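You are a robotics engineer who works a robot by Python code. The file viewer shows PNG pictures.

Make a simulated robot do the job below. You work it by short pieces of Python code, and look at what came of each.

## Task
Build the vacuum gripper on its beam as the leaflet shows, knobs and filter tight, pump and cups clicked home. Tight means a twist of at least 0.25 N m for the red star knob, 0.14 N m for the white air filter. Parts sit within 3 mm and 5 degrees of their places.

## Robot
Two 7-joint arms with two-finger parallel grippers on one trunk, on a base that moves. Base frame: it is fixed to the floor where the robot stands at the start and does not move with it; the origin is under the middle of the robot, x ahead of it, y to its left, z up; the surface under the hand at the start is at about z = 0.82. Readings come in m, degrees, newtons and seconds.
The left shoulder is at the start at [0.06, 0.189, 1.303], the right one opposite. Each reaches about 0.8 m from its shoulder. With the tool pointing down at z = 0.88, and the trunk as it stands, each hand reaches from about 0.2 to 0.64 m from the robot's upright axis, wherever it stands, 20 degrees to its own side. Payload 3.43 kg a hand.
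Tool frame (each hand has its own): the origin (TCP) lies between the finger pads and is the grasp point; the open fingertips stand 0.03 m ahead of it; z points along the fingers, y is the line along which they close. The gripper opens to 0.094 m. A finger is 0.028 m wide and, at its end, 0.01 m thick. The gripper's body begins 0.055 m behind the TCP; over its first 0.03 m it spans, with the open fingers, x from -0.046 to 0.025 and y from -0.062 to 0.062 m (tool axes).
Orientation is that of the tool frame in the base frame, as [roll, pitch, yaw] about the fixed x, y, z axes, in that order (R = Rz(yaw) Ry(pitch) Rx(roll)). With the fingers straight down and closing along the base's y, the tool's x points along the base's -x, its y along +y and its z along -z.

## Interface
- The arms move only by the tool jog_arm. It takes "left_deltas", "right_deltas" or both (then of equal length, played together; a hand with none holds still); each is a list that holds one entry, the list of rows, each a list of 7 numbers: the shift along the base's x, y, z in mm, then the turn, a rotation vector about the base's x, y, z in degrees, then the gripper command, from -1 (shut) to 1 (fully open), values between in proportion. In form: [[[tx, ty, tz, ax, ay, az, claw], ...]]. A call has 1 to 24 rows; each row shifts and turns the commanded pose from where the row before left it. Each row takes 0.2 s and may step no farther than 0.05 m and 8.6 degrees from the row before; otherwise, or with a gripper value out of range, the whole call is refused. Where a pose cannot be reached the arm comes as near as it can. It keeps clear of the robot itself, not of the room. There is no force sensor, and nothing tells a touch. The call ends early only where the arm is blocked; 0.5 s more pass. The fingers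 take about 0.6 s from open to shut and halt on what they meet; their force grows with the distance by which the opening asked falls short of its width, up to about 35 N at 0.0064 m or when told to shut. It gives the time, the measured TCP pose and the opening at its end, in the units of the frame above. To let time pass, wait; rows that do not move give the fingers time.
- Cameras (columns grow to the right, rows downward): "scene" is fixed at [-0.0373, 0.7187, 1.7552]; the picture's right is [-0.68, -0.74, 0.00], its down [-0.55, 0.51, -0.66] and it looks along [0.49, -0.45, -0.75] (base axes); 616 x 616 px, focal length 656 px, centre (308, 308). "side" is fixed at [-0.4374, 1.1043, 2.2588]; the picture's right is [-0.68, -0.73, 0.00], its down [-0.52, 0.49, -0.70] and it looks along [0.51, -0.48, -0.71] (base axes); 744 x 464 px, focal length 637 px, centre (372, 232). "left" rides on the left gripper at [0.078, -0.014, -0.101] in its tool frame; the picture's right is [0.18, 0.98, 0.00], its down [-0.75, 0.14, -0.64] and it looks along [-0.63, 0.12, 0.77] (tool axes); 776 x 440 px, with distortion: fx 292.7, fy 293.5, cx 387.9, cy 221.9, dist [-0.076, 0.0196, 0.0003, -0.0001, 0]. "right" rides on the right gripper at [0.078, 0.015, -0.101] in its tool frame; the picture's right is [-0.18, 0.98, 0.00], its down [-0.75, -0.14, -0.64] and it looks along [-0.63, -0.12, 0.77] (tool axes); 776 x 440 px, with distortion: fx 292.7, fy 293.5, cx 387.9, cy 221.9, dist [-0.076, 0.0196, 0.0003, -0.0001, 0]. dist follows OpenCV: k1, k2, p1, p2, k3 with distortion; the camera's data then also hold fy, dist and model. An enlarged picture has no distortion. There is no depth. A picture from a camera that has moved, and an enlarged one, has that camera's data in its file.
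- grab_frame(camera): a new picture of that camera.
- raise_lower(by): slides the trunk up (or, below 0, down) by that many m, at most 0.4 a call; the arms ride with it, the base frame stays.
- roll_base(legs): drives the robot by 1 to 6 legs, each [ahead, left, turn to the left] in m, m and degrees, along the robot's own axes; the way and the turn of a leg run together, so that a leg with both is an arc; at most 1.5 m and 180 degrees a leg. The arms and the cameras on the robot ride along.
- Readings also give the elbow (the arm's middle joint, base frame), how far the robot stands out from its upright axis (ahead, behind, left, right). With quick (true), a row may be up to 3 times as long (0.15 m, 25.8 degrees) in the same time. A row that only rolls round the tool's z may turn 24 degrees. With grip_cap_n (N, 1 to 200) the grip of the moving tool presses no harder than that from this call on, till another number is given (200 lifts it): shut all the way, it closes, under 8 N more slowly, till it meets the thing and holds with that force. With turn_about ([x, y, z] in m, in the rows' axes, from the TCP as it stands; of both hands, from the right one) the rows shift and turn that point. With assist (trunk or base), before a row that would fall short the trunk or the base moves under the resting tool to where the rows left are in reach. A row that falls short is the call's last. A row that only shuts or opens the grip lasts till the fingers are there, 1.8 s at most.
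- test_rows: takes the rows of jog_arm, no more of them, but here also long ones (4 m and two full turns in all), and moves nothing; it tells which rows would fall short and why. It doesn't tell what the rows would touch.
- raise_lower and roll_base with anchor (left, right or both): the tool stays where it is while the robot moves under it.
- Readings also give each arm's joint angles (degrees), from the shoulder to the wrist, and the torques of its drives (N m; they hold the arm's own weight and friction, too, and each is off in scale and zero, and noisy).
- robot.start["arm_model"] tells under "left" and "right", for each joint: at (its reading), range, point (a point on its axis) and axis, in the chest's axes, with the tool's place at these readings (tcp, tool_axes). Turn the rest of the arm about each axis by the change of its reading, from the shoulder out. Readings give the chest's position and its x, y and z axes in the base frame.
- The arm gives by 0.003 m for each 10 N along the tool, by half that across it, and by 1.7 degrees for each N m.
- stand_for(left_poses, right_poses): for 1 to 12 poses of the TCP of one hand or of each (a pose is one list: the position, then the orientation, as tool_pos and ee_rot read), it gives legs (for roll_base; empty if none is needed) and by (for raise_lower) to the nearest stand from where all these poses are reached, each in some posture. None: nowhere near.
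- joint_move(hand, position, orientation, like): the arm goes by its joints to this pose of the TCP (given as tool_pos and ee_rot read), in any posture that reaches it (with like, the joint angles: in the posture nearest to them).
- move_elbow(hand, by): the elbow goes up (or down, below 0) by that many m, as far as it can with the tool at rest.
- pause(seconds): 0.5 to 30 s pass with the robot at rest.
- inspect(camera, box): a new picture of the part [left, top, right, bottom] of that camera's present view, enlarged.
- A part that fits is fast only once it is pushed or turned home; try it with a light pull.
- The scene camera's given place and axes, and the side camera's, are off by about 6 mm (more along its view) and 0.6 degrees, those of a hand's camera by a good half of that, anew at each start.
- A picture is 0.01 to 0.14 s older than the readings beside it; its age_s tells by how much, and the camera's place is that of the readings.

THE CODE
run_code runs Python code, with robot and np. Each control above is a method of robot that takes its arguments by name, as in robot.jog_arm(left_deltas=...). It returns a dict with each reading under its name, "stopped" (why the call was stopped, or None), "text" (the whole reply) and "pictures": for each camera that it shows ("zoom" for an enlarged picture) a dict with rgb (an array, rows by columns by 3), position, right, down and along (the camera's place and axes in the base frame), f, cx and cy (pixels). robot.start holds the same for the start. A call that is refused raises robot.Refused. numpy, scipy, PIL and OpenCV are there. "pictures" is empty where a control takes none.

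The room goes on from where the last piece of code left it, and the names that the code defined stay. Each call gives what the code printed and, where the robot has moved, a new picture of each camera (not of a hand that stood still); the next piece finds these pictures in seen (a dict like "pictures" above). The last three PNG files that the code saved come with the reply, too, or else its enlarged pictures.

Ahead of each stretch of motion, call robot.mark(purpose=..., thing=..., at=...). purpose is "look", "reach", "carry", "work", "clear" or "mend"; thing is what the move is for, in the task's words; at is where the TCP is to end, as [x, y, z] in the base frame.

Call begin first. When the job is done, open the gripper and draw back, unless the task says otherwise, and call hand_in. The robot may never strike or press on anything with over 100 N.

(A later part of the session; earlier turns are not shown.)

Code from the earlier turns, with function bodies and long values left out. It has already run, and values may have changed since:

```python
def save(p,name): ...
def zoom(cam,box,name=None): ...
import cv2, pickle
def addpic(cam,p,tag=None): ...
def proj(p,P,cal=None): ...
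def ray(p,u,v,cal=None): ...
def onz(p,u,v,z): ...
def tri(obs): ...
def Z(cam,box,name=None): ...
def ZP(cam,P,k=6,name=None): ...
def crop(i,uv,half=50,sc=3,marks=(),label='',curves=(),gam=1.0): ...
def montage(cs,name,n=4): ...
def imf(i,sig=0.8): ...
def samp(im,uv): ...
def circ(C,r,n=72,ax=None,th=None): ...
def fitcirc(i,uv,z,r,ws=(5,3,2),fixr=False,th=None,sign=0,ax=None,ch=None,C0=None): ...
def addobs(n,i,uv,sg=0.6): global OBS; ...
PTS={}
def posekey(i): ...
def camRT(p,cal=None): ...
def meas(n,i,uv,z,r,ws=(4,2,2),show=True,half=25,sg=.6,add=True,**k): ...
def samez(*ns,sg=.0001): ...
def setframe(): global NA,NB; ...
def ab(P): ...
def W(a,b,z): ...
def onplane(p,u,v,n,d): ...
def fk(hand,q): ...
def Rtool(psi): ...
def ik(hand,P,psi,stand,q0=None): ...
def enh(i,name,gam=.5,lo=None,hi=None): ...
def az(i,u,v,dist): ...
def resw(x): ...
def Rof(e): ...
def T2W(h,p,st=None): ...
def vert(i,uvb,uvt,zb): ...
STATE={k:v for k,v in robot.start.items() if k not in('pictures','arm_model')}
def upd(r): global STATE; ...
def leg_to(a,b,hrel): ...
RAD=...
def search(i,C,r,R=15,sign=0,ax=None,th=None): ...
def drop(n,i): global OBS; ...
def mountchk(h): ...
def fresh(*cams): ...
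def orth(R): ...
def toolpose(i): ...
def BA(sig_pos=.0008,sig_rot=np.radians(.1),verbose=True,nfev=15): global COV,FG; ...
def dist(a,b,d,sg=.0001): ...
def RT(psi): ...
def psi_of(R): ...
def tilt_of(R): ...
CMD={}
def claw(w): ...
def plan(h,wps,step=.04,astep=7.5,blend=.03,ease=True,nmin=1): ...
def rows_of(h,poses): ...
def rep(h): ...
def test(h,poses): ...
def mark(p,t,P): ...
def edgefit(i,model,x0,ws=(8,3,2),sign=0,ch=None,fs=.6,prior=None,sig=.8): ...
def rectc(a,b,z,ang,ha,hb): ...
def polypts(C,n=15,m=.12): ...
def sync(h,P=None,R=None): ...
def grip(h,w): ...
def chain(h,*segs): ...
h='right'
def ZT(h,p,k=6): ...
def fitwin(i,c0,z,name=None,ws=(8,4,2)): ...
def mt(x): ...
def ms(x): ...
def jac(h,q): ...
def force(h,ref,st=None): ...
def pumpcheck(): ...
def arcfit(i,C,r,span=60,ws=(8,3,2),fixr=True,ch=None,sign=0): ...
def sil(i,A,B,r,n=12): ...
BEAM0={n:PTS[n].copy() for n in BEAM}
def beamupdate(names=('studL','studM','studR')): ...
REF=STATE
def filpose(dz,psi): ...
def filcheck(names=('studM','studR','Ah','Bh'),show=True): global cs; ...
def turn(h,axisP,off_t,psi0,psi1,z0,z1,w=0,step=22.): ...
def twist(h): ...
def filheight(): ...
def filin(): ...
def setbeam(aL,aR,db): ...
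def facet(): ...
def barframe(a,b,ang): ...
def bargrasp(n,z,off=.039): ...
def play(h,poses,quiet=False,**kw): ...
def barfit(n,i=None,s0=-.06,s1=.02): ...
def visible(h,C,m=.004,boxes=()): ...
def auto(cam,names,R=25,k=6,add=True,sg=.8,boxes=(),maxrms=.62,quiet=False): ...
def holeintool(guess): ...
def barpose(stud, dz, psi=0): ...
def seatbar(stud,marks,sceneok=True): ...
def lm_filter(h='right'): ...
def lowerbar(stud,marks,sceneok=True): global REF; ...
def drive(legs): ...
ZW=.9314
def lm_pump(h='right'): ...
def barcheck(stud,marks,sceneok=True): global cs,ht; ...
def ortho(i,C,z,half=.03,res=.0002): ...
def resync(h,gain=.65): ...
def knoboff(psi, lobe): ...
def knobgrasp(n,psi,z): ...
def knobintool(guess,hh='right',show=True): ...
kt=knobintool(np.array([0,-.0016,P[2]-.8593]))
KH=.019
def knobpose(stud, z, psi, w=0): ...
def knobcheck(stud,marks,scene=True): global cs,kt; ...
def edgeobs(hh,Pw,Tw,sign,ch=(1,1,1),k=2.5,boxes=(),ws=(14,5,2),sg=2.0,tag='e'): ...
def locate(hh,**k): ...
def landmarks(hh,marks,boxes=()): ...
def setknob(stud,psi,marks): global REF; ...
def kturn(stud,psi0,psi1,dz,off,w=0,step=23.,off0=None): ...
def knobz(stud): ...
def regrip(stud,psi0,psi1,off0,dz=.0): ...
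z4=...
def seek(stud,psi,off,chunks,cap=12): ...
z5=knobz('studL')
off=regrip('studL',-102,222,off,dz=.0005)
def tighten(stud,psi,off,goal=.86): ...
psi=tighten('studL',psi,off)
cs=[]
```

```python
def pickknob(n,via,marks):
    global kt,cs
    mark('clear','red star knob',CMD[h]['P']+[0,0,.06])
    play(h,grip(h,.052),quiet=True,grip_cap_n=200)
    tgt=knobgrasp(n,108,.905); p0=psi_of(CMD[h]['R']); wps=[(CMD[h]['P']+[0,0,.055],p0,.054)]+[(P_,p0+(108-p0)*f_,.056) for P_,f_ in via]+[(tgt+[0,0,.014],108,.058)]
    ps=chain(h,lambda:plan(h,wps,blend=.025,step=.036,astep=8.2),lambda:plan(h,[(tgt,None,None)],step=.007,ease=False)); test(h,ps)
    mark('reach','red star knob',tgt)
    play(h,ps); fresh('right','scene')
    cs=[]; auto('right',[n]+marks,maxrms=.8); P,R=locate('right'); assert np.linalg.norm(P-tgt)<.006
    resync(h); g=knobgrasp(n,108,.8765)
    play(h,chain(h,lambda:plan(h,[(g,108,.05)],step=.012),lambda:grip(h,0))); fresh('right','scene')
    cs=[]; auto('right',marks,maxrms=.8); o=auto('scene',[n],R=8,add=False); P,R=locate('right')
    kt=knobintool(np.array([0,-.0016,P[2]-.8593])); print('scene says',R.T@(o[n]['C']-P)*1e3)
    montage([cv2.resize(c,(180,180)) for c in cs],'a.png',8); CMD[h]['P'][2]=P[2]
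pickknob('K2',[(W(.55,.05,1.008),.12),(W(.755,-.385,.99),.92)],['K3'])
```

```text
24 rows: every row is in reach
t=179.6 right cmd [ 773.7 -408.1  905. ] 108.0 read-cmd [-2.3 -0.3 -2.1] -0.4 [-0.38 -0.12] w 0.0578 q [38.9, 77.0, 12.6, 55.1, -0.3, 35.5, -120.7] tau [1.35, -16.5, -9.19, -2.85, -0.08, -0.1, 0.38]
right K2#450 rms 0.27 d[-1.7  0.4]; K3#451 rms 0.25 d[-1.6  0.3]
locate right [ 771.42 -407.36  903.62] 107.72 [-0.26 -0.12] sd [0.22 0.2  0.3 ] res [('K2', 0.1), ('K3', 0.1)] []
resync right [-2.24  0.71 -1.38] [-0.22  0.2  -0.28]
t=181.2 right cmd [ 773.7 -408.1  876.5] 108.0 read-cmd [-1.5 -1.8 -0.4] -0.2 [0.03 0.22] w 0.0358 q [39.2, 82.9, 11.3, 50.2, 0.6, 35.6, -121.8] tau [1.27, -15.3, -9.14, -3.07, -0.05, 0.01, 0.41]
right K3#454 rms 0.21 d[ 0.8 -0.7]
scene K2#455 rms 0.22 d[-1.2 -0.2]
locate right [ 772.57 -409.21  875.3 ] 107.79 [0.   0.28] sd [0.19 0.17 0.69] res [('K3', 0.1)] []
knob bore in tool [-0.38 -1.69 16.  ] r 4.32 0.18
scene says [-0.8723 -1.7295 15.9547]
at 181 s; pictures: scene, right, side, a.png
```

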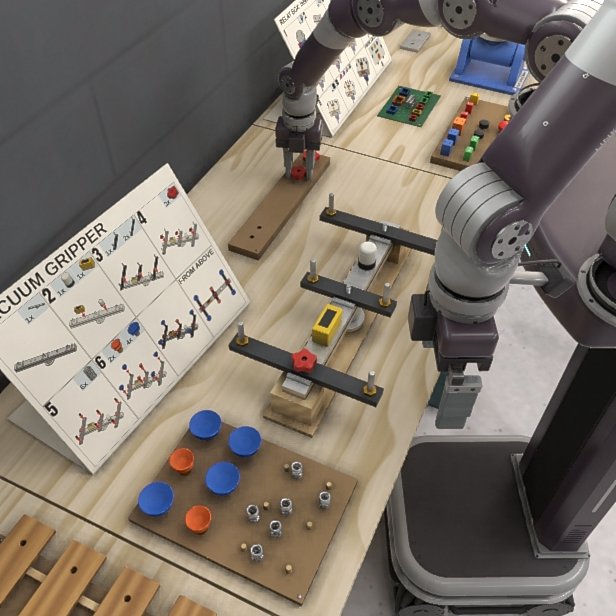

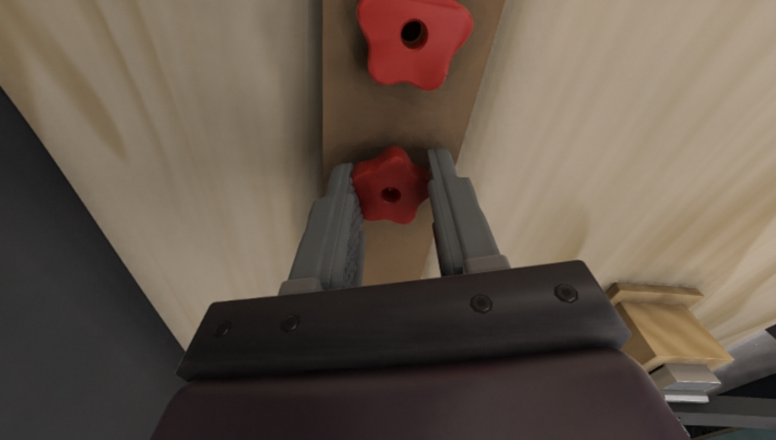

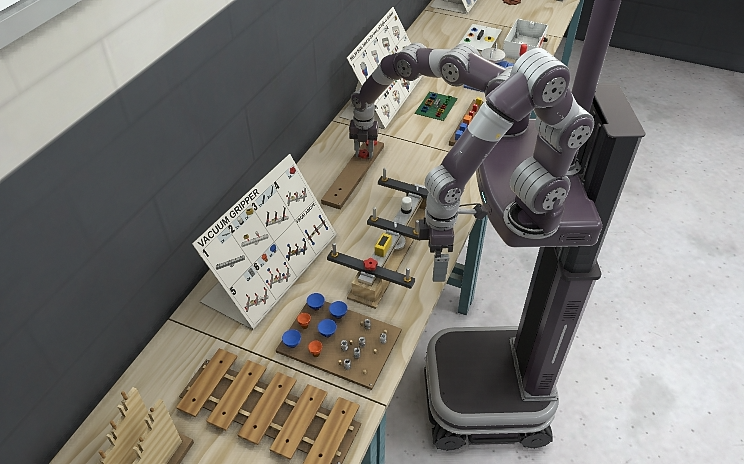

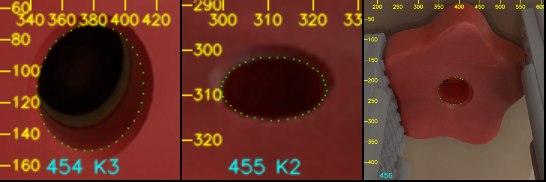

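```python
def beamupdate2():
    c0=ab(np.mean([BEAM0['pq%d'%k] for k in range(4)],0)); i=ZP('scene',W(c0[0],c0[1],ZW),6)
    x,rms,q=edgefit(i,lambda x:polypts(rectc(x[0]/1e3,x[1]/1e3,ZW,0,.009,.02)),[c0[0]*1e3,c0[1]*1e3],ws=(6,2),ch=[1,1,0],sign=-1); dp=x-c0[:2]*1e3
    C=BEAM0['filb']; i=ZP('scene',C,6); f=arcfit(i,C,.0155,ch=[1,1,1],ws=(5,2)); df=(ab(f['C'])-ab(C))[:2]*1e3-[-.18,.37]
    print('beam shift at pump',dp.round(2),round(rms,2),'at filter',df.round(2),round(f['rms'],2))
    sl=(df[0]-dp[0])/2; setbeam(dp[0]-sl,df[0]+sl,(2*dp[1]+df[1])/3)
beamupdate2()
tgt=knobpose('studM',.008,206)[0]
ps=chain(h,lambda:plan(h,[(CMD[h]['P']+[0,0,.05],112,None),(W(.735,-.355,1.005),135,None),(W(.53,-.09,1.01),199,None),(tgt+[0,0,.014],206,None)],blend=.025,step=.034,astep=8.2),lambda:plan(h,[(tgt,None,None)],step=.006,ease=False)); test(h,ps)
mark('carry','red star knob',tgt)
r=play(h,ps); fresh('right','scene'); print(r["right joints allow a turn about the tool's z of"])
MK=['pump','filb','studR','g1','g2','dome']
P,R=knobcheck('studM',MK,False)
```

```text
beam shift at pump [ 0.25 -0.48] 0.23 at filter [ 0.28 -0.5 ] 0.18
20 rows: every row is in reach
t=186.1 right cmd [516.6 -72.1 966. ] -154.0 read-cmd [ 0.1 -3.7  1.1] -0.3 [-0.09 -0.27] w 0.0358 q [-17.7, 41.2, 32.7, 102.7, -0.6, 3.6, -161.8] tau [1.27, -11.55, -6.6, -0.8, -0.08, -0.1, 0.4]
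[360.0, -170.0]
right dome#461 rms 0.42 d[-0.2 -2. ]
pump edges 60 [-0.02 -1.24 -0.49] 0.22
knob bore in tool [-0.37 -1.69 16.  ] r 4.31 0.18
locate right [517.25 -73.91 966.57] -154.31 [-0.08 -0.11] sd [0.29 0.23 0.34] res [('dome', 1.6)] []
hub underside - stud tip [ 0.61 -1.89  8.54]
at 186 s; pictures: scene, right, side, a.png
```

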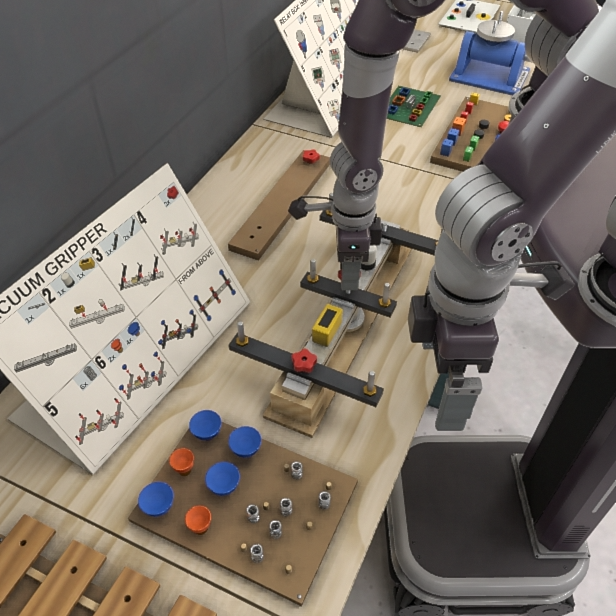

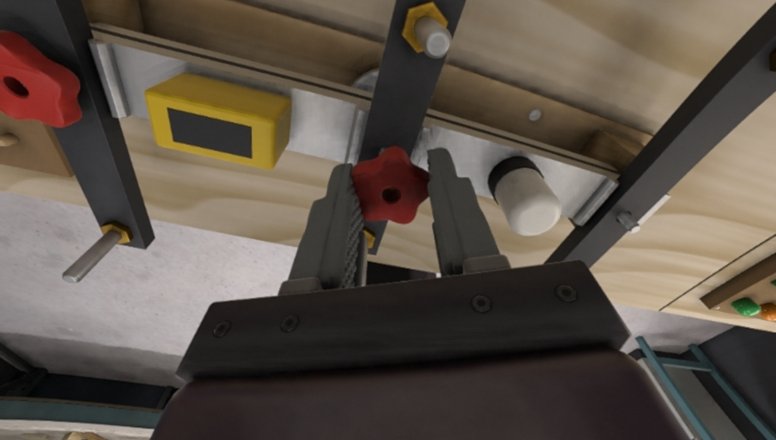

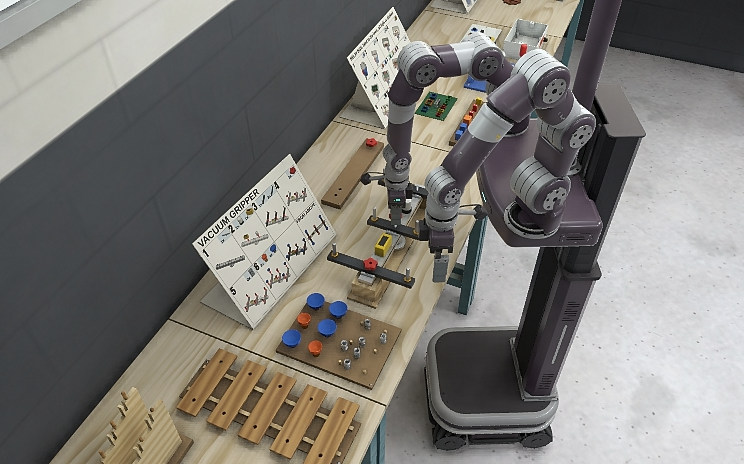

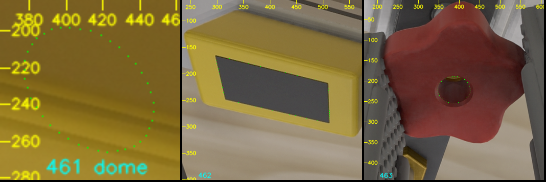

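```python
drop('dome',461)
def landmarks(hh,marks,boxes=()):
    auto(hh,[m for m in marks if m not in('filb','pump')],boxes=boxes)
    if 'filb' in marks and visible(hh,PTS['filb'],.004,boxes): cs.append(lm_filter(hh))
    if 'pump' in marks: edgeobs(hh,*polypts(np.array([PTS['pq%d'%k] for k in range(4)])),-1,ch=(1,1,0),boxes=boxes,tag='pump')
MK=['pump','filb']
P,R=knobcheck('studM',MK,False)
def setknob(stud,psi,marks):
    global REF
    resync(h); REF=STATE; mark('carry','red star knob',knobpose(stud,-.009,psi)[0])
    play(h,[knobpose(stud,z,psi) for z in(.005,.002,0,-.002,-.004)]); F=force(h,REF); fresh('right','scene')
    P,R=knobcheck(stud,marks,False); z=(P+R@(kt+[0,0,KH])-PTS[stud])[2]
    if z>-.002 or F[2]>6: print('not on'); return False
    resync(h,.5)
    play(h,[knobpose(stud,z,psi) for z in(-.007,-.0095,-.011)]); F=force(h,REF); fresh('right','scene')
    P,R=knobcheck(stud,marks,False); return True
setknob('studM',206,MK)
```

```text
right 
filter lm [-0.48  0.91  0.  ] 0.12
pump edges 60 [-0.07  0.05 -0.03] 0.23
knob bore in tool [-0.38 -1.7  16.  ] r 4.31 0.2
locate right [517.65 -74.09 967.18] -154.22 [-0.07 -0.24] sd [0.24 0.23 0.24] res [('filb', 1.4)] []
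hub underside - stud tip [ 1.   -2.15  9.14]
resync right [ 1.04 -2.01  1.14] [-0.25 -0.03 -0.22]
t=187.4 right cmd [516.6 -72.1 954. ] -154.0 read-cmd [ 0.2 -0.   2.8] -0.3 [-0.05 -0.36] w 0.0358 q [-18.2, 39.8, 38.3, 97.4, -0.8, 4.8, -161.2] tau [1.13, -11.43, -7.69, -1.5, -0.02, -0.34, 0.31]
  force on tool (a,b,z) [-1.2 -2.   0.6] Mz -0.03 dtau [-0.14  0.12 -1.09 -0.7   0.06 -0.24 -0.09]
right 
filter lm [-0.95  1.52  0.  ] 0.18
pump edges 60 [-0.92 -0.33 -1.06] 0.02
knob bore in tool [-0.38 -1.68 16.  ] r 4.33 0.19
locate right [517.35 -71.14 956.12] -154.2 [-0.1  -0.29] sd [0.25 0.22 0.24] res [('filb', 1.8)] []
hub underside - stud tip [ 0.68  0.76 -1.92]
not on
at 187 s; pictures: scene, right, side, a.png
```

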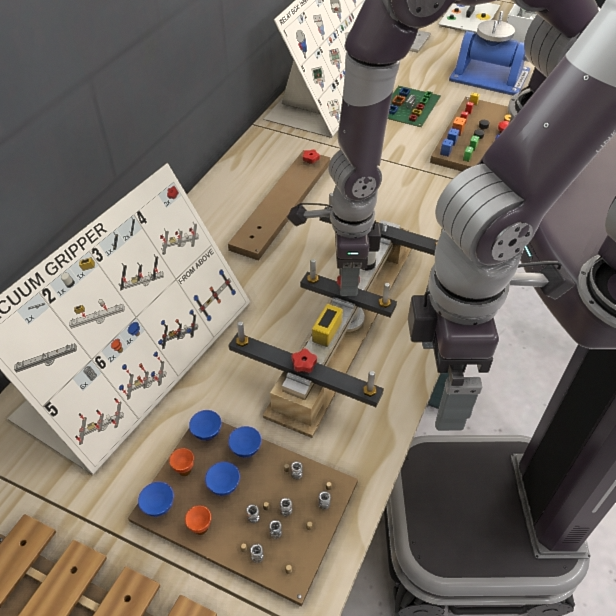

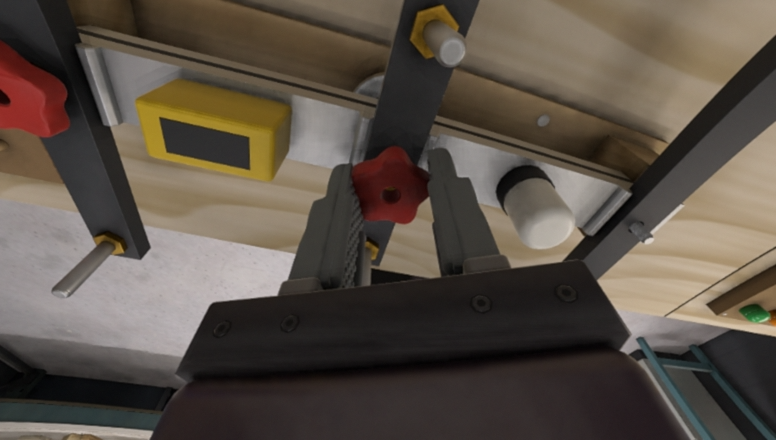

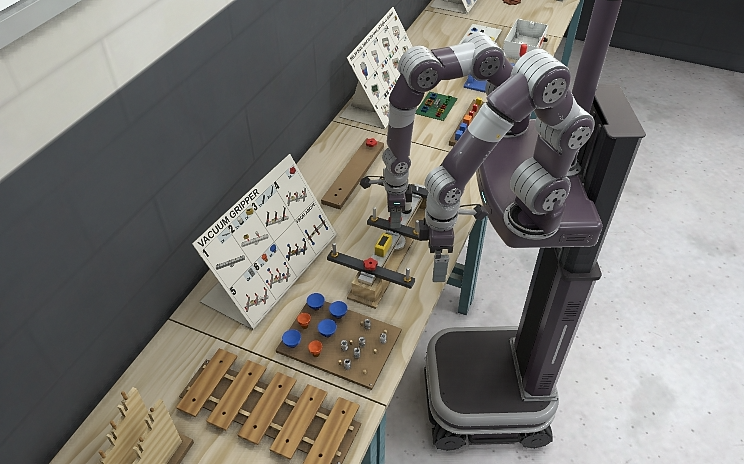

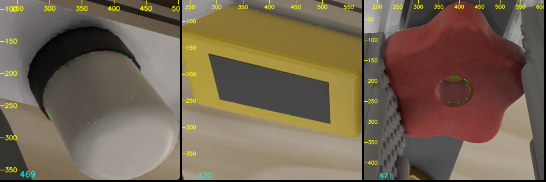

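```python
resync(h,.7)
play(h,[knobpose('studM',z,206) for z in(-.004,-.007,-.0095,-.011)]); F=force(h,REF); fresh('right','scene')
P,R=knobcheck('studM',MK,False)
```

```text
resync right [0.73 0.95 2.08] [-0.31 -0.02 -0.2 ]
t=188.6 right cmd [516.6 -72.1 947. ] -154.0 read-cmd [-0.8 -1.8  2.3] 0.3 [0.   0.22] w 0.0358 q [-17.9, 38.6, 42.2, 94.7, 2.3, 4.3, -165.1] tau [1.22, -7.67, -4.38, -0.3, -0.01, 0.2, 0.29]
  force on tool (a,b,z) [-0.6 -1.1 11.2] Mz -0.03 dtau [-0.05  3.88  2.22  0.5   0.07  0.3  -0.11]
right 
filter lm [-1.97  0.67  0.  ] 0.1
pump edges 60 [-1.75 -0.9  -0.15] 0.23
knob bore in tool [-0.33 -1.68 16.  ] r 4.33 0.21
locate right [517.25 -72.06 950.25] -153.7 [0.06 0.24] sd [0.23 0.21 0.22] res [('filb', 1.3)] []
hub underside - stud tip [ 0.72  0.18 -7.78]
at 189 s; pictures: scene, right, side, a.png
```

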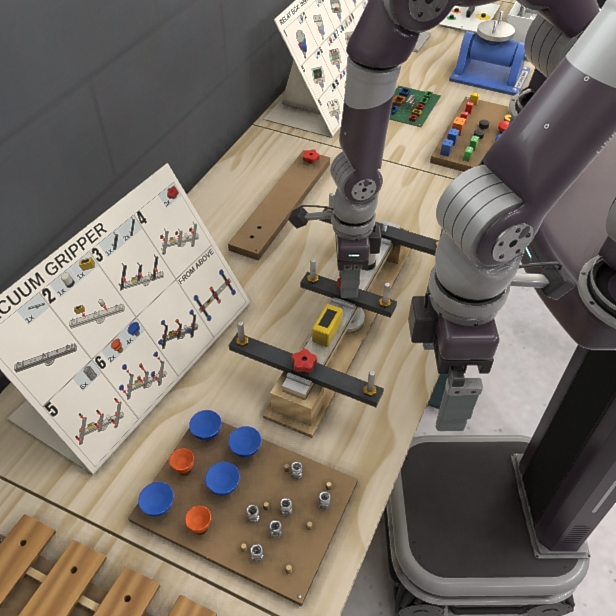

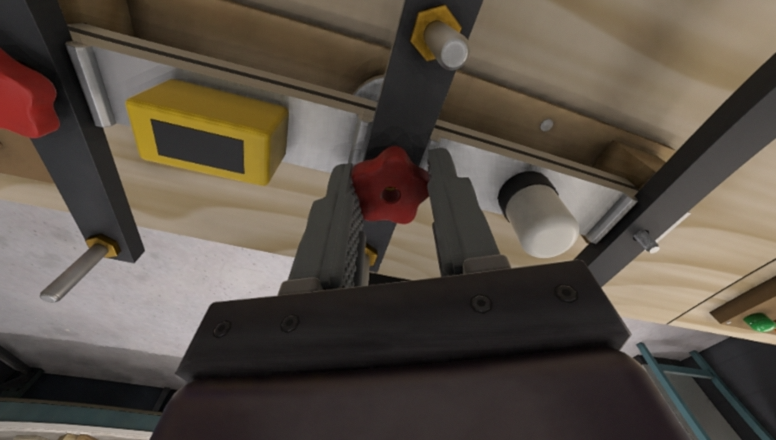

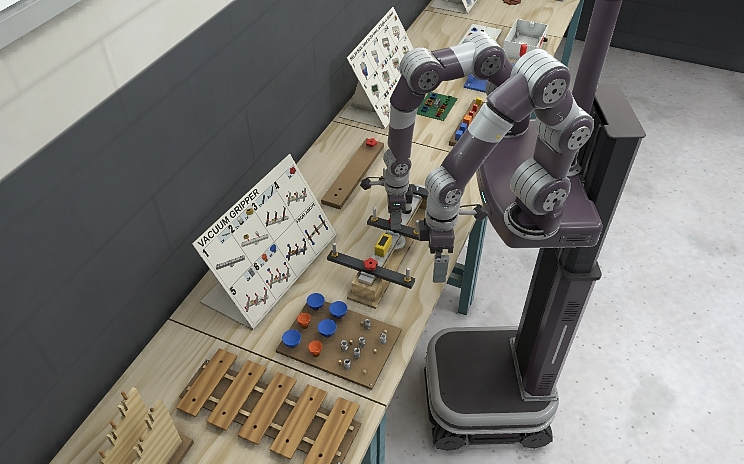

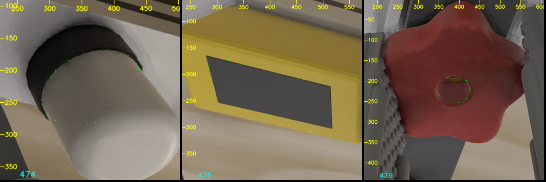

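```python
AXC=CMD[h]['P']+CMD[h]['R']@np.r_[kt[:2],0]
mark('work','red star knob',CMD[h]['P'])
ps=kturn('studM',206,-262,.0003,kt); test(h,ps)
r=play(h,ps); force(h,REF); print(r["right joints allow a turn about the tool's z of"])
fresh('right','scene'); KZ=[.931]; z1=knobz('studM')
```

```text
21 rows: every row is in reach
t=193.2 right cmd [514.  -71.3 947.3] 98.0 read-cmd [-1.3 -0.4  0.7] 0.2 [0.3  0.04] w 0.0358 q [-18.8, 44.7, 31.7, 102.2, 165.3, -1.2, 140.8] tau [0.73, -9.61, -5.21, -0.5, -0.13, -0.19, 0.43]
  force on tool (a,b,z) [ 1.  -1.2  6. ] Mz -0.01 dtau [-0.54  1.94  1.39  0.3  -0.05 -0.09  0.03]
[30.0, -360.0]
bore rim z 931.52 lateral [-0.24 -0.22] 0.19
at 193 s; pictures: scene, right, side, a.png
```

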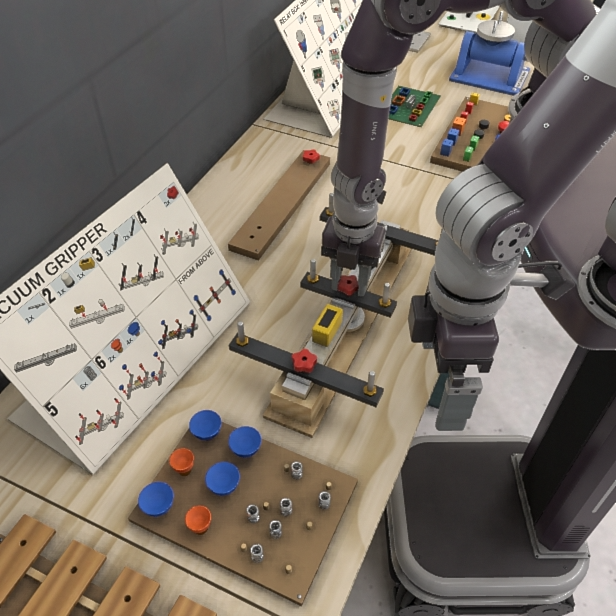

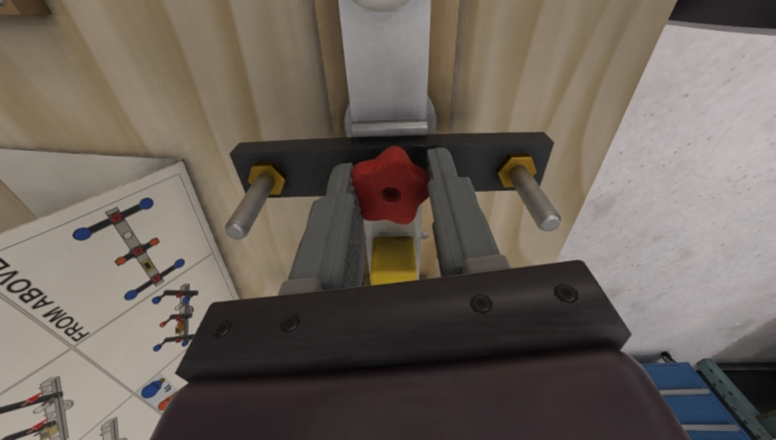

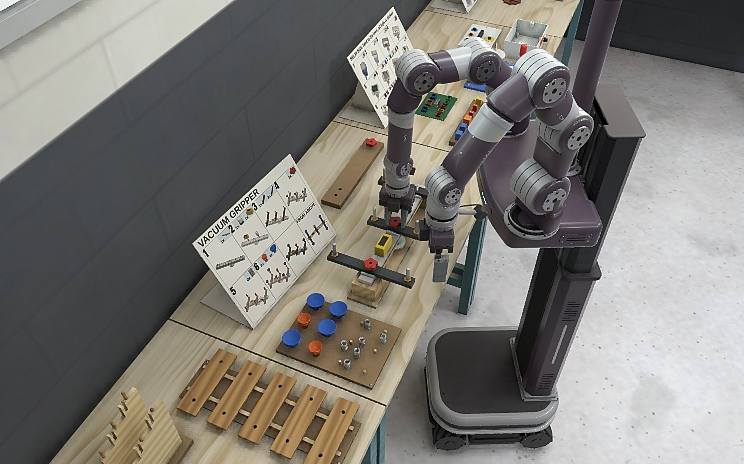

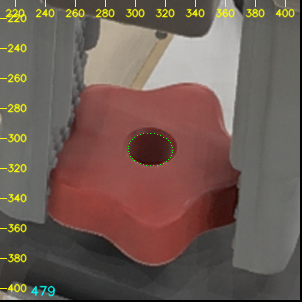

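```python
off=regrip('studM',-262,350,kt,dz=.001); assert abs(STATE['right_width']-.0359)<.0008
fresh('right'); cs=[]; k2=knobintool(np.r_[off[:2],.0157])
r=play(h,kturn('studM',350,-262,-.0023,off)); force(h,REF)
fresh('right','scene'); KZ=[z1-.002]; z2=knobz('studM')
assert twist(h)[0]<.55
off=regrip('studM',-262,350,off,dz=.0005); assert abs(STATE['right_width']-.0359)<.0008
fresh('right'); cs=[]; k2=knobintool(np.r_[off[:2],.0157])
psi,hit=seek('studM',350,off,(322,23,12,12,12,12,12),cap=14)
fresh('right','scene'); rep(h)
```

```text
t=201.3 right cmd [515.3 -72.4 948.3] -10.0 read-cmd [-1.3 -1.2 -2. ] -0.1 [-0.31 -0.05] w 0.0357 q [-18.0, 49.1, 25.8, 105.1, -132.9, -0.2, -173.4] tau [1.28, -12.13, -6.08, -0.02, -0.01, -0.29, 0.44]
knob bore in tool [-1.83  1.6  15.7 ] r 4.46 0.17
t=207.6 right cmd [517.2 -70.5 946. ] 98.0 read-cmd [-0.4 -0.7 -2. ] 0.2 [0.2  0.03] w 0.0357 q [-18.4, 50.0, 23.9, 105.9, 132.3, -0.2, 173.6] tau [1.8, -13.39, -7.38, -1.33, 0.06, -0.05, 0.34]
  force on tool (a,b,z) [-1.2  0.7 -3.8] Mz 0.04 dtau [ 0.53 -1.84 -0.78 -0.53  0.14  0.05 -0.06]
bore rim z 929.41 lateral [-0.11 -0.1 ] 0.2
t=215.1 right cmd [515.9 -69.  946.5] -10.0 read-cmd [-1.5 -0.6 -4.4] 0.4 [ 0.13 -0.43] w 0.0359 q [-18.8, 52.4, 20.2, 108.0, -149.1, 0.5, -156.8] tau [1.27, -11.85, -6.75, -0.25, 0.01, -0.16, 0.36]
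knob bore in tool [-2.71 -2.09 15.7 ] r 4.47 0.2
28 (0.34, -0.1, -4.1, 20.5) 0.0362
5 (0.34, -0.01, -1.0, 40.0) 0.0362
-7 (0.43, -0.13, -1.8, 52.9) 0.0362
-19 (0.57, 0.15, -0.6, 63.4) 0.0362
t=220.0 right cmd [516.1 -69.1 945.2] -19.0 read-cmd [-0.5 -1.1 -2.9] 0.4 [-0.1  -0.28] w 0.0362 q [-18.5, 39.0, 44.9, 91.1, -0.6, 5.2, 63.4] tau [2.4, -11.11, -6.6, -0.42, 0.15, 0.25, 0.57]
at 220 s; pictures: scene, right, side, a.png
```

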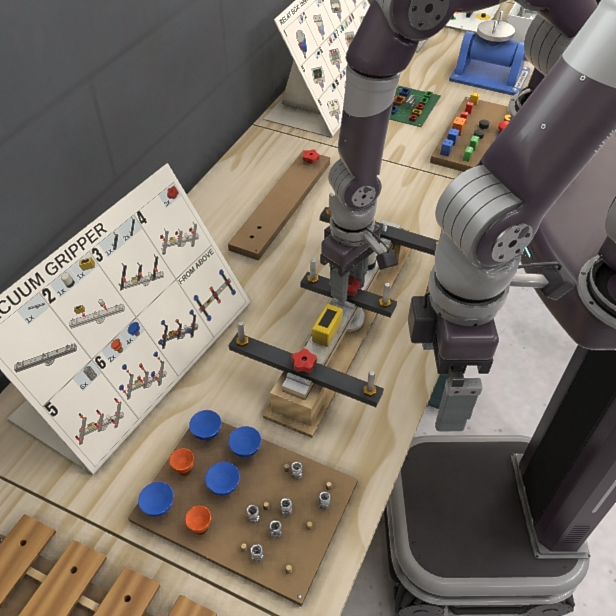

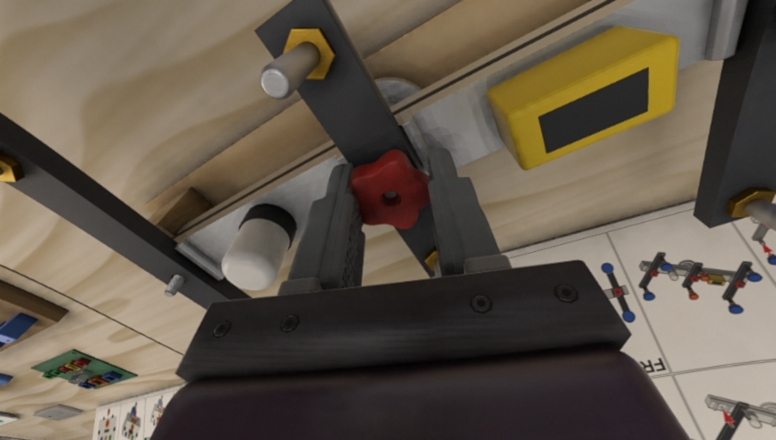

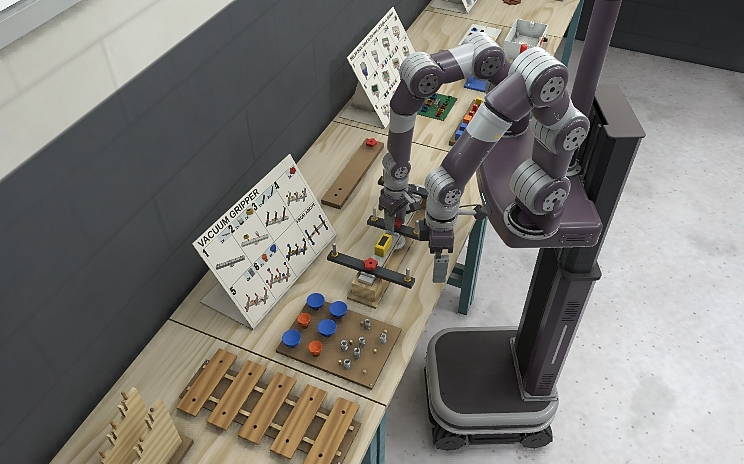

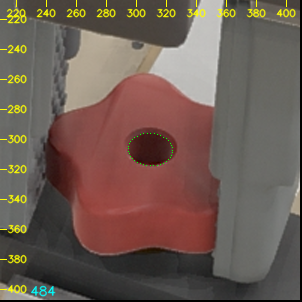

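```python
psi=tighten('studM',psi,off,goal=.82)
```

```text
-21.5 (0.69, 0.16, -0.2, 65.2) 0.0361
-24.0 (0.7, 0.38, 0.0, 67.3) 0.0361
-26.5 (0.86, 0.33, -0.2, 70.0) 0.0361
at 222 s; pictures: scene, right, side
```

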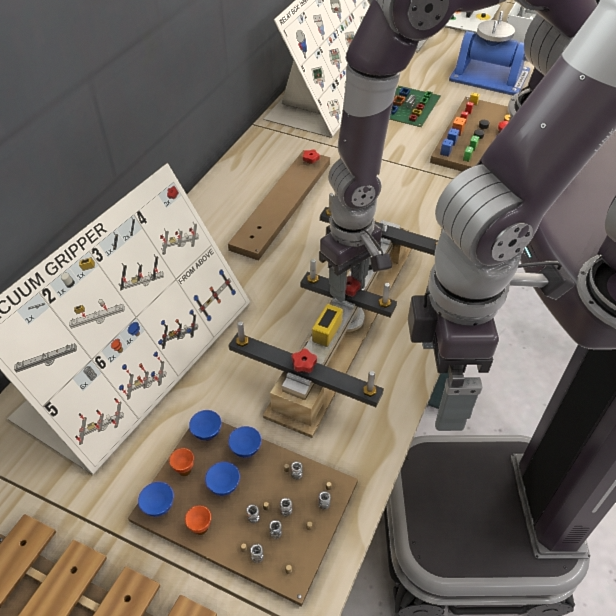

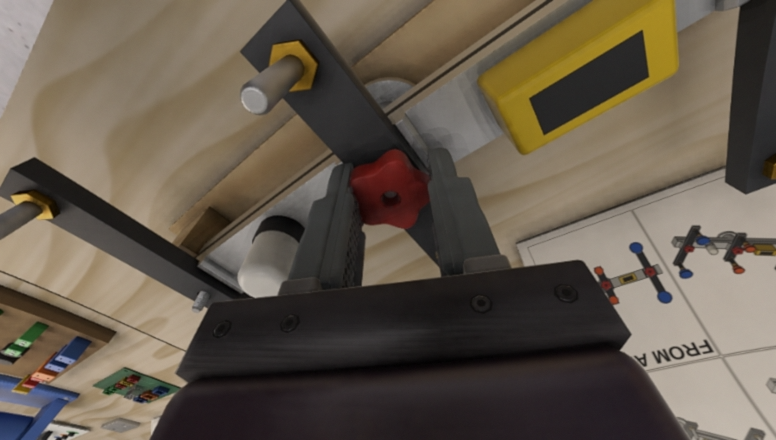

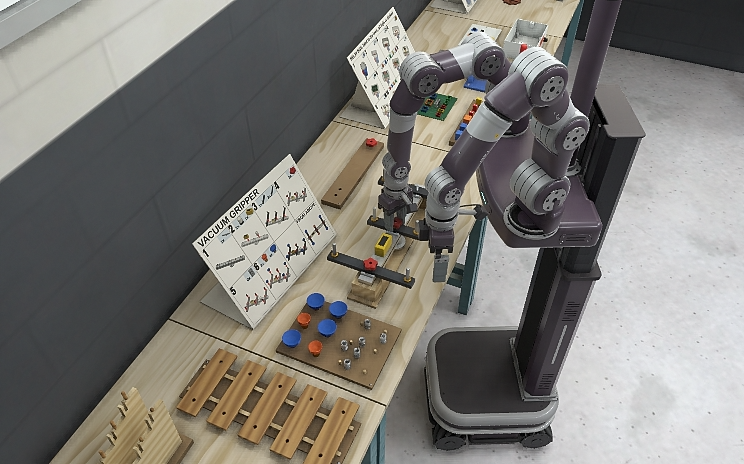

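```python
fresh('right','scene'); locate('right'); resync(h,.7)
pickknob('K3',[(W(.545,-.12,1.012),.14),(W(.755,-.45,.99),.92)],[])
```

```text
locate right [515.74 -69.74 941.48] -25.66 [-0.14 -0.15] sd [0.59 0.61 0.68] res [] []
resync right [-0.58 -0.54 -3.69] [-0.19  0.08  0.84]
24 rows: every row is in reach
t=228.2 right cmd [ 773.8 -476.   905. ] 108.0 read-cmd [-2.9 -2.2  0.5] -0.2 [ 0.22 -0.03] w 0.0579 q [46.5, 79.6, 14.6, 44.3, 0.0, 41.2, -128.7] tau [1.05, -16.4, -9.53, -3.58, -0.08, 0.02, 0.4]
right K3#493 rms 0.22 d[-1.4 -1.2]
locate right [ 771.75 -477.95  904.95] 107.82 [ 0.24 -0.06] sd [0.27 0.35 0.58] res [('K3', 0.3)] []
resync right [-2.03 -1.95 -0.05] [ 0.04 -0.25 -0.18]
t=230.2 right cmd [ 773.8 -476.   876.5] 108.0 read-cmd [ 0.  -0.6 -0.8] -0.1 [0.13 0.25] w 0.0358 q [46.4, 87.3, 11.5, 38.2, 0.5, 42.9, -128.9] tau [0.96, -16.64, -9.23, -3.37, -0.04, -0.05, 0.35]
right 
scene K3#496 rms 0.24 d[ 0.5 -0.6]
locate right [ 773.61 -475.94  874.96] 107.84 [0.06 0.31] sd [0.61 0.61 0.66] res [] []
knob bore in tool [ 0.44 -1.74 15.66] r 4.35 0.2
scene says [ 0.903  -2.0419 15.6068]
at 230 s; pictures: scene, right, side, a.png
```

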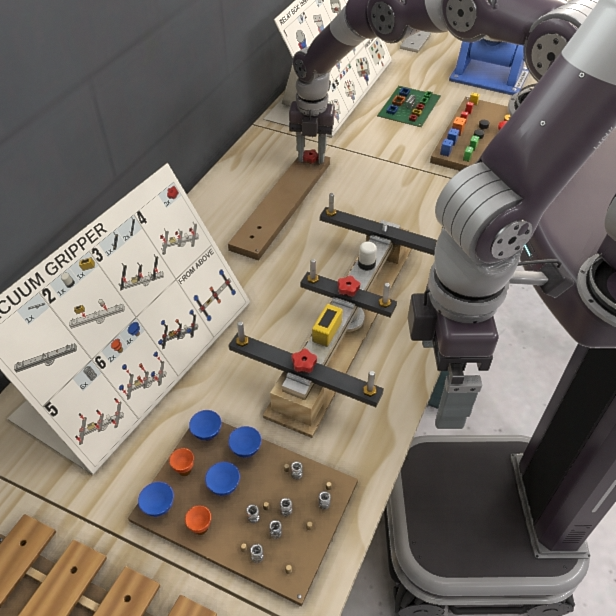

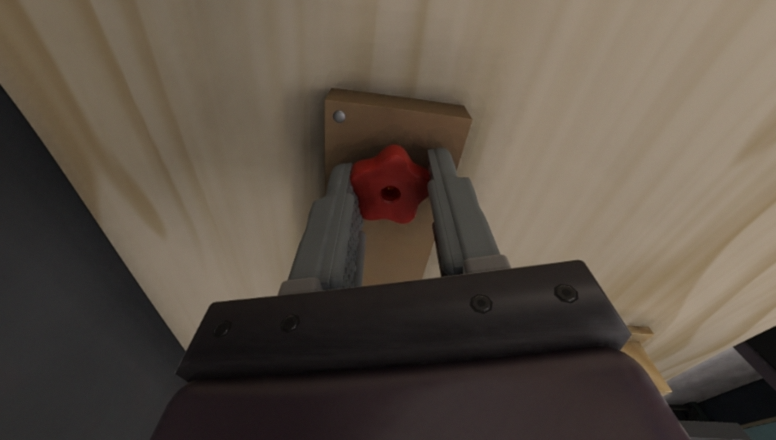

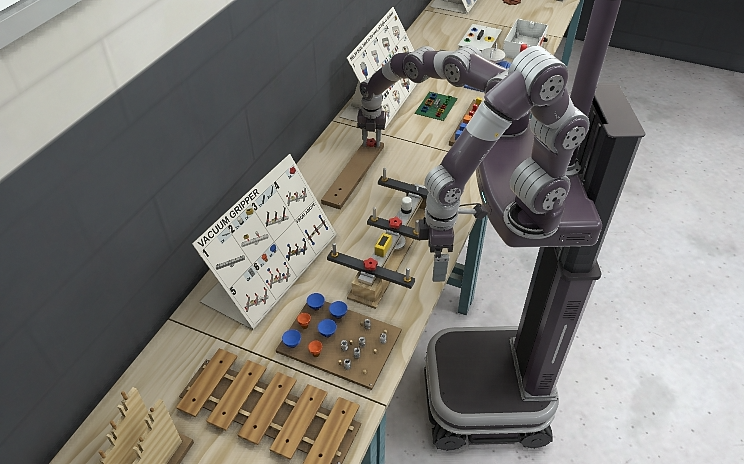

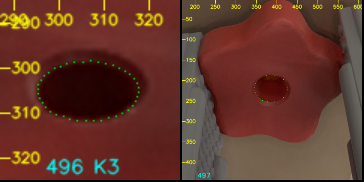

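```python
beamupdate2()
for n,s_ in(('KM','studM'),('KL','studL')):
    C=np.r_[PTS[s_][:2],.9281]; i=ZP('scene',C,6); f=fitcirc(i,search(i,C,.0043,5),C[2],.0043,ws=(2.5,2),fixr=True); print(n,((ab(f['C'])-ab(C))*1e3).round(2),f['rms'])
    BEAM0[n]=np.r_[BEAM0[s_][:2],.9281]; PTS[n]=C; RAD[n]=.0043
tgt=knobpose('studR',.008,172)[0]
ps=chain(h,lambda:plan(h,[(CMD[h]['P']+[0,0,.05],110,None),(W(.735,-.44,1.005),124,None),(W(.535,-.265,1.01),168,None),(tgt+[0,0,.014],172,None)],blend=.025,step=.03,astep=8.2),lambda:plan(h,[(tgt,None,None)],step=.005,ease=False)); test(h,ps)
mark('carry','red star knob',tgt)
r=play(h,ps); fresh('right','scene'); print(r["right joints allow a turn about the tool's z of"])
MK=['pump','filb','KM']
P,R=knobcheck('studR',MK,False)
```

```text
beam shift at pump [ 0.21 -0.48] 0.23 at filter [ 0.17 -0.53] 0.03
KM [-0.02 -0.11  0.  ] 0.029543819282548636
KL [-0.03 -0.01  0.  ] 0.023524646371100237
20 rows: every row is in reach
t=235.1 right cmd [ 514.9 -252.2  965.7] 172.0 read-cmd [1.7 0.5 1.2] -0.3 [ 0.2  -0.03] w 0.0358 q [15.4, 15.1, 68.4, 97.5, 0.7, -1.0, -162.2] tau [1.11, -7.88, -6.98, -0.34, 0.0, -0.15, 0.33]
[360.0, -170.0]
right KM#504 rms 0.23 d[-1.2  1. ]
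filter lm [-1.4  1.2  0. ] 0.02
pump edges 60 [-0.45 -0.66  0.64] 0.24
knob bore in tool [ 0.42 -1.74 15.66] r 4.34 0.17
locate right [ 517.66 -251.04  966.47] 171.71 [0.23 0.  ] sd [0.36 0.3  0.37] res [('KM', 0.5), ('filb', 1.0)] []
hub underside - stud tip [2.85 1.14 8.81]
at 235 s; pictures: scene, right, side, a.png
```

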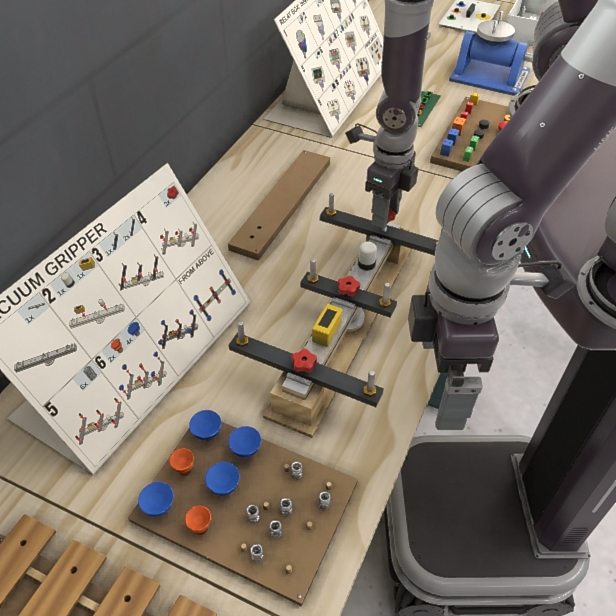

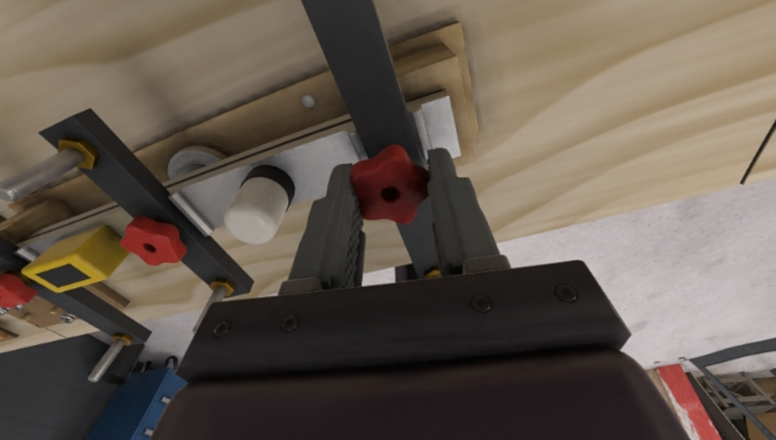

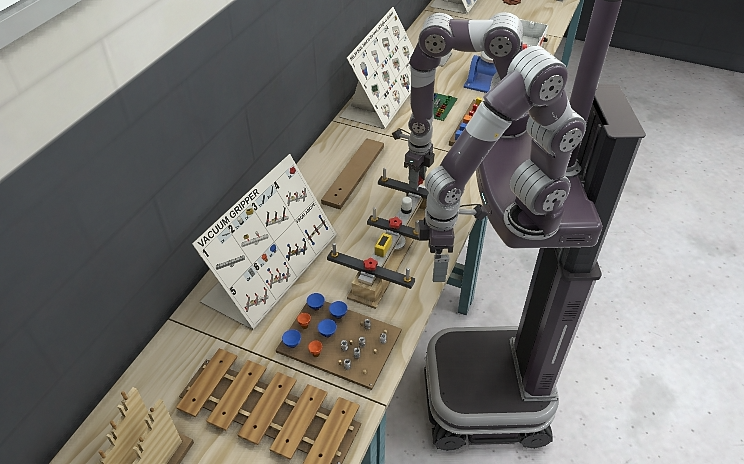

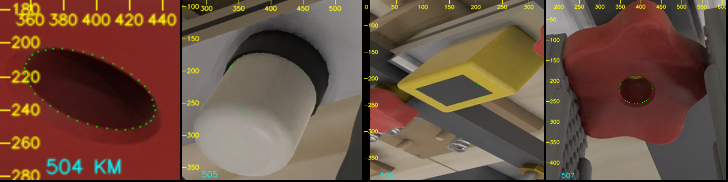

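```python
resync(h,.8)
play(h,[knobpose('studR',z,172) for z in(.006,.004,.0025)]); fresh('right','scene')
P,R=knobcheck('studR',MK,False); d=P+R@(kt+[0,0,KH])-PTS['studR']
assert np.linalg.norm(d[:2])<.0015
resync(h,.6); REF=STATE
play(h,[knobpose('studR',z,172) for z in(.0005,-.002,-.0045)]); F=force(h,REF); fresh('right','scene')
P,R=knobcheck('studR',MK,False); z=(P+R@(kt+[0,0,KH])-PTS['studR'])[2]
assert z<-.0018 and F[2]<6
resync(h,.5)
play(h,[knobpose('studR',z,172) for z in(-.007,-.0095,-.011)]); F=force(h,REF); fresh('right','scene')
P,R=knobcheck('studR',MK,False)
```

```text
resync right [2.73 1.14 0.8 ] [ 0.09 -0.21 -0.29]
t=236.2 right cmd [ 515.  -252.2  960.2] 172.0 read-cmd [-1.9 -0.  -1. ] -0.3 [ 0.2  -0.03] w 0.0358 q [15.5, 14.8, 71.2, 95.3, 1.1, -1.3, -162.7] tau [0.8, -7.94, -6.92, -0.91, 0.02, -0.06, 0.32]
right KM#510 rms 0.15 d[-2.3  0. ]
filter lm [-2.42  0.74  0.  ] 0.06
pump edges 60 [-1.39 -1.96  0.35] 0.24
knob bore in tool [ 0.41 -1.75 15.66] r 4.33 0.03
locate right [ 514.47 -251.95  959.41] 171.71 [0.16 0.01] sd [0.37 0.3  0.37] res [('KM', 0.4), ('filb', 1.5)] []
hub underside - stud tip [-0.4   0.25  1.74]
resync right [-0.49  0.24 -0.76] [ 0.07 -0.14 -0.29]
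t=237.3 right cmd [ 515.  -252.2  953.2] 172.0 read-cmd [-2.4  0.5  0.7] 0.2 [0. 0.] w 0.0358 q [15.5, 16.2, 71.3, 94.3, 1.3, -1.9, -163.4] tau [1.37, -8.56, -6.29, -0.6, -0.09, -0.09, 0.36]
  force on tool (a,b,z) [ 1.1  2.6 -1.1] Mz -0.04 dtau [ 0.57 -0.62  0.63  0.31 -0.11 -0.03  0.04]
right KM#516 rms 0.13 d[-1.2 -0.2]
filter lm [-1.26  0.08  0.  ] 0.02
pump edges 59 [ 0.11 -2.3   0.81] 0.25
knob bore in tool [ 0.42 -1.74 15.66] r 4.33 0.2
locate right [ 515.01 -252.11  953.45] 172.21 [0.02 0.  ] sd [0.36 0.29 0.35] res [('KM', 0.4), ('filb', 1.0)] []
hub underside - stud tip [ 0.05  0.08 -4.22]
resync right [0.04 0.08 0.28] [ 0.01 -0.02  0.21]
t=238.2 right cmd [ 515.  -252.2  946.7] 172.0 read-cmd [-1.3 -0.4  1.9] -0.1 [-0.11 -0.08] w 0.0358 q [15.5, 16.1, 72.0, 93.3, 2.2, -1.3, -164.1] tau [0.98, -7.64, -5.43, -0.81, 0.04, -0.03, 0.27]
  force on tool (a,b,z) [0.3 1.  4.2] Mz -0.02 dtau [ 0.18  0.3   1.49  0.1   0.02  0.03 -0.05]
right KM#522 rms 0.13 d[-2.2 -0.3]
filter lm [-2.82  0.79  0.  ] 0.05
pump edges 49 [-1.38 -1.44 -0.23] 0.04
knob bore in tool [ 0.48 -1.72 15.66] r 4.35 0.17
locate right [ 514.63 -252.45  948.9 ] 171.98 [-0.06 -0.03] sd [0.39 0.3  0.36] res [('KM', 0.9), ('filb', 2.5)] []
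hub underside - stud tip [-0.3  -0.31 -8.77]
at 238 s; pictures: scene, right, side, a.png
```

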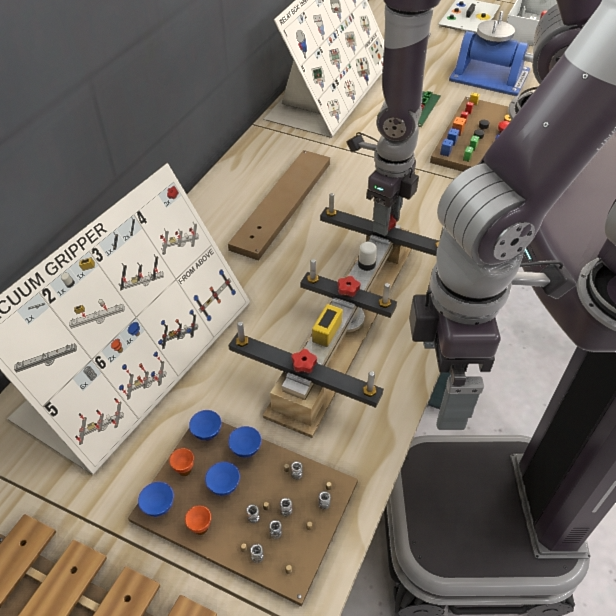

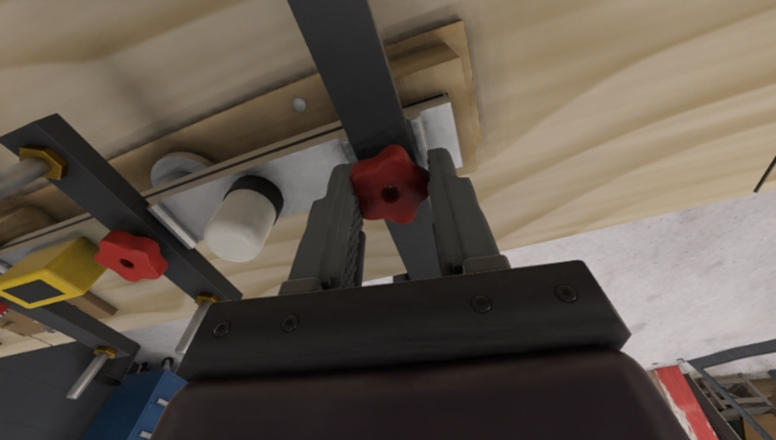

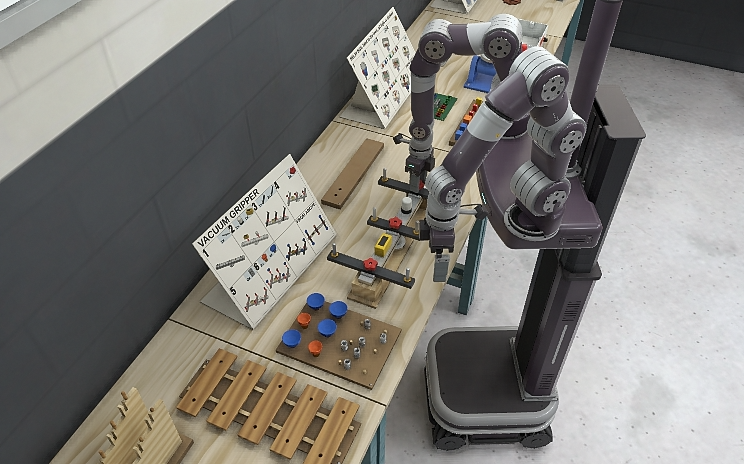

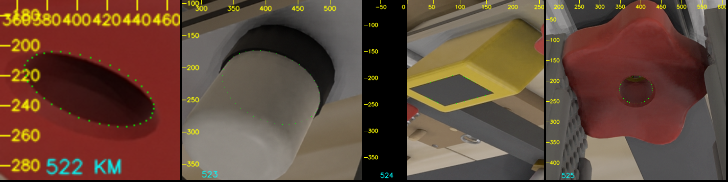

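```python
AXC=CMD[h]['P']+CMD[h]['R']@np.r_[kt[:2],0]
mark('work','red star knob',CMD[h]['P'])
ps=kturn('studR',172,-296,-.0006,kt); test(h,ps)
r=play(h,ps); force(h,REF); print(r["right joints allow a turn about the tool's z of"])
fresh('right','scene'); KZ=[.9315]; z1=knobz('studR')
```

```text
21 rows: every row is in reach
t=242.9 right cmd [ 514.3 -249.4  946.1] 64.0 read-cmd [-1.5 -0.1  0.7] -0.2 [0.04 0.09] w 0.0358 q [14.9, 13.3, 75.6, 91.1, 133.2, 0.1, 173.7] tau [1.81, -7.16, -5.57, -0.13, 0.03, -0.51, 0.37]
  force on tool (a,b,z) [1.2 3.9 2.3] Mz 0.03 dtau [ 1.01  0.78  1.35  0.78  0.01 -0.45  0.05]
[30.0, -360.0]
bore rim z 931.11 lateral [-0.31 -0.25] 0.19
at 243 s; pictures: scene, right, side, a.png
```

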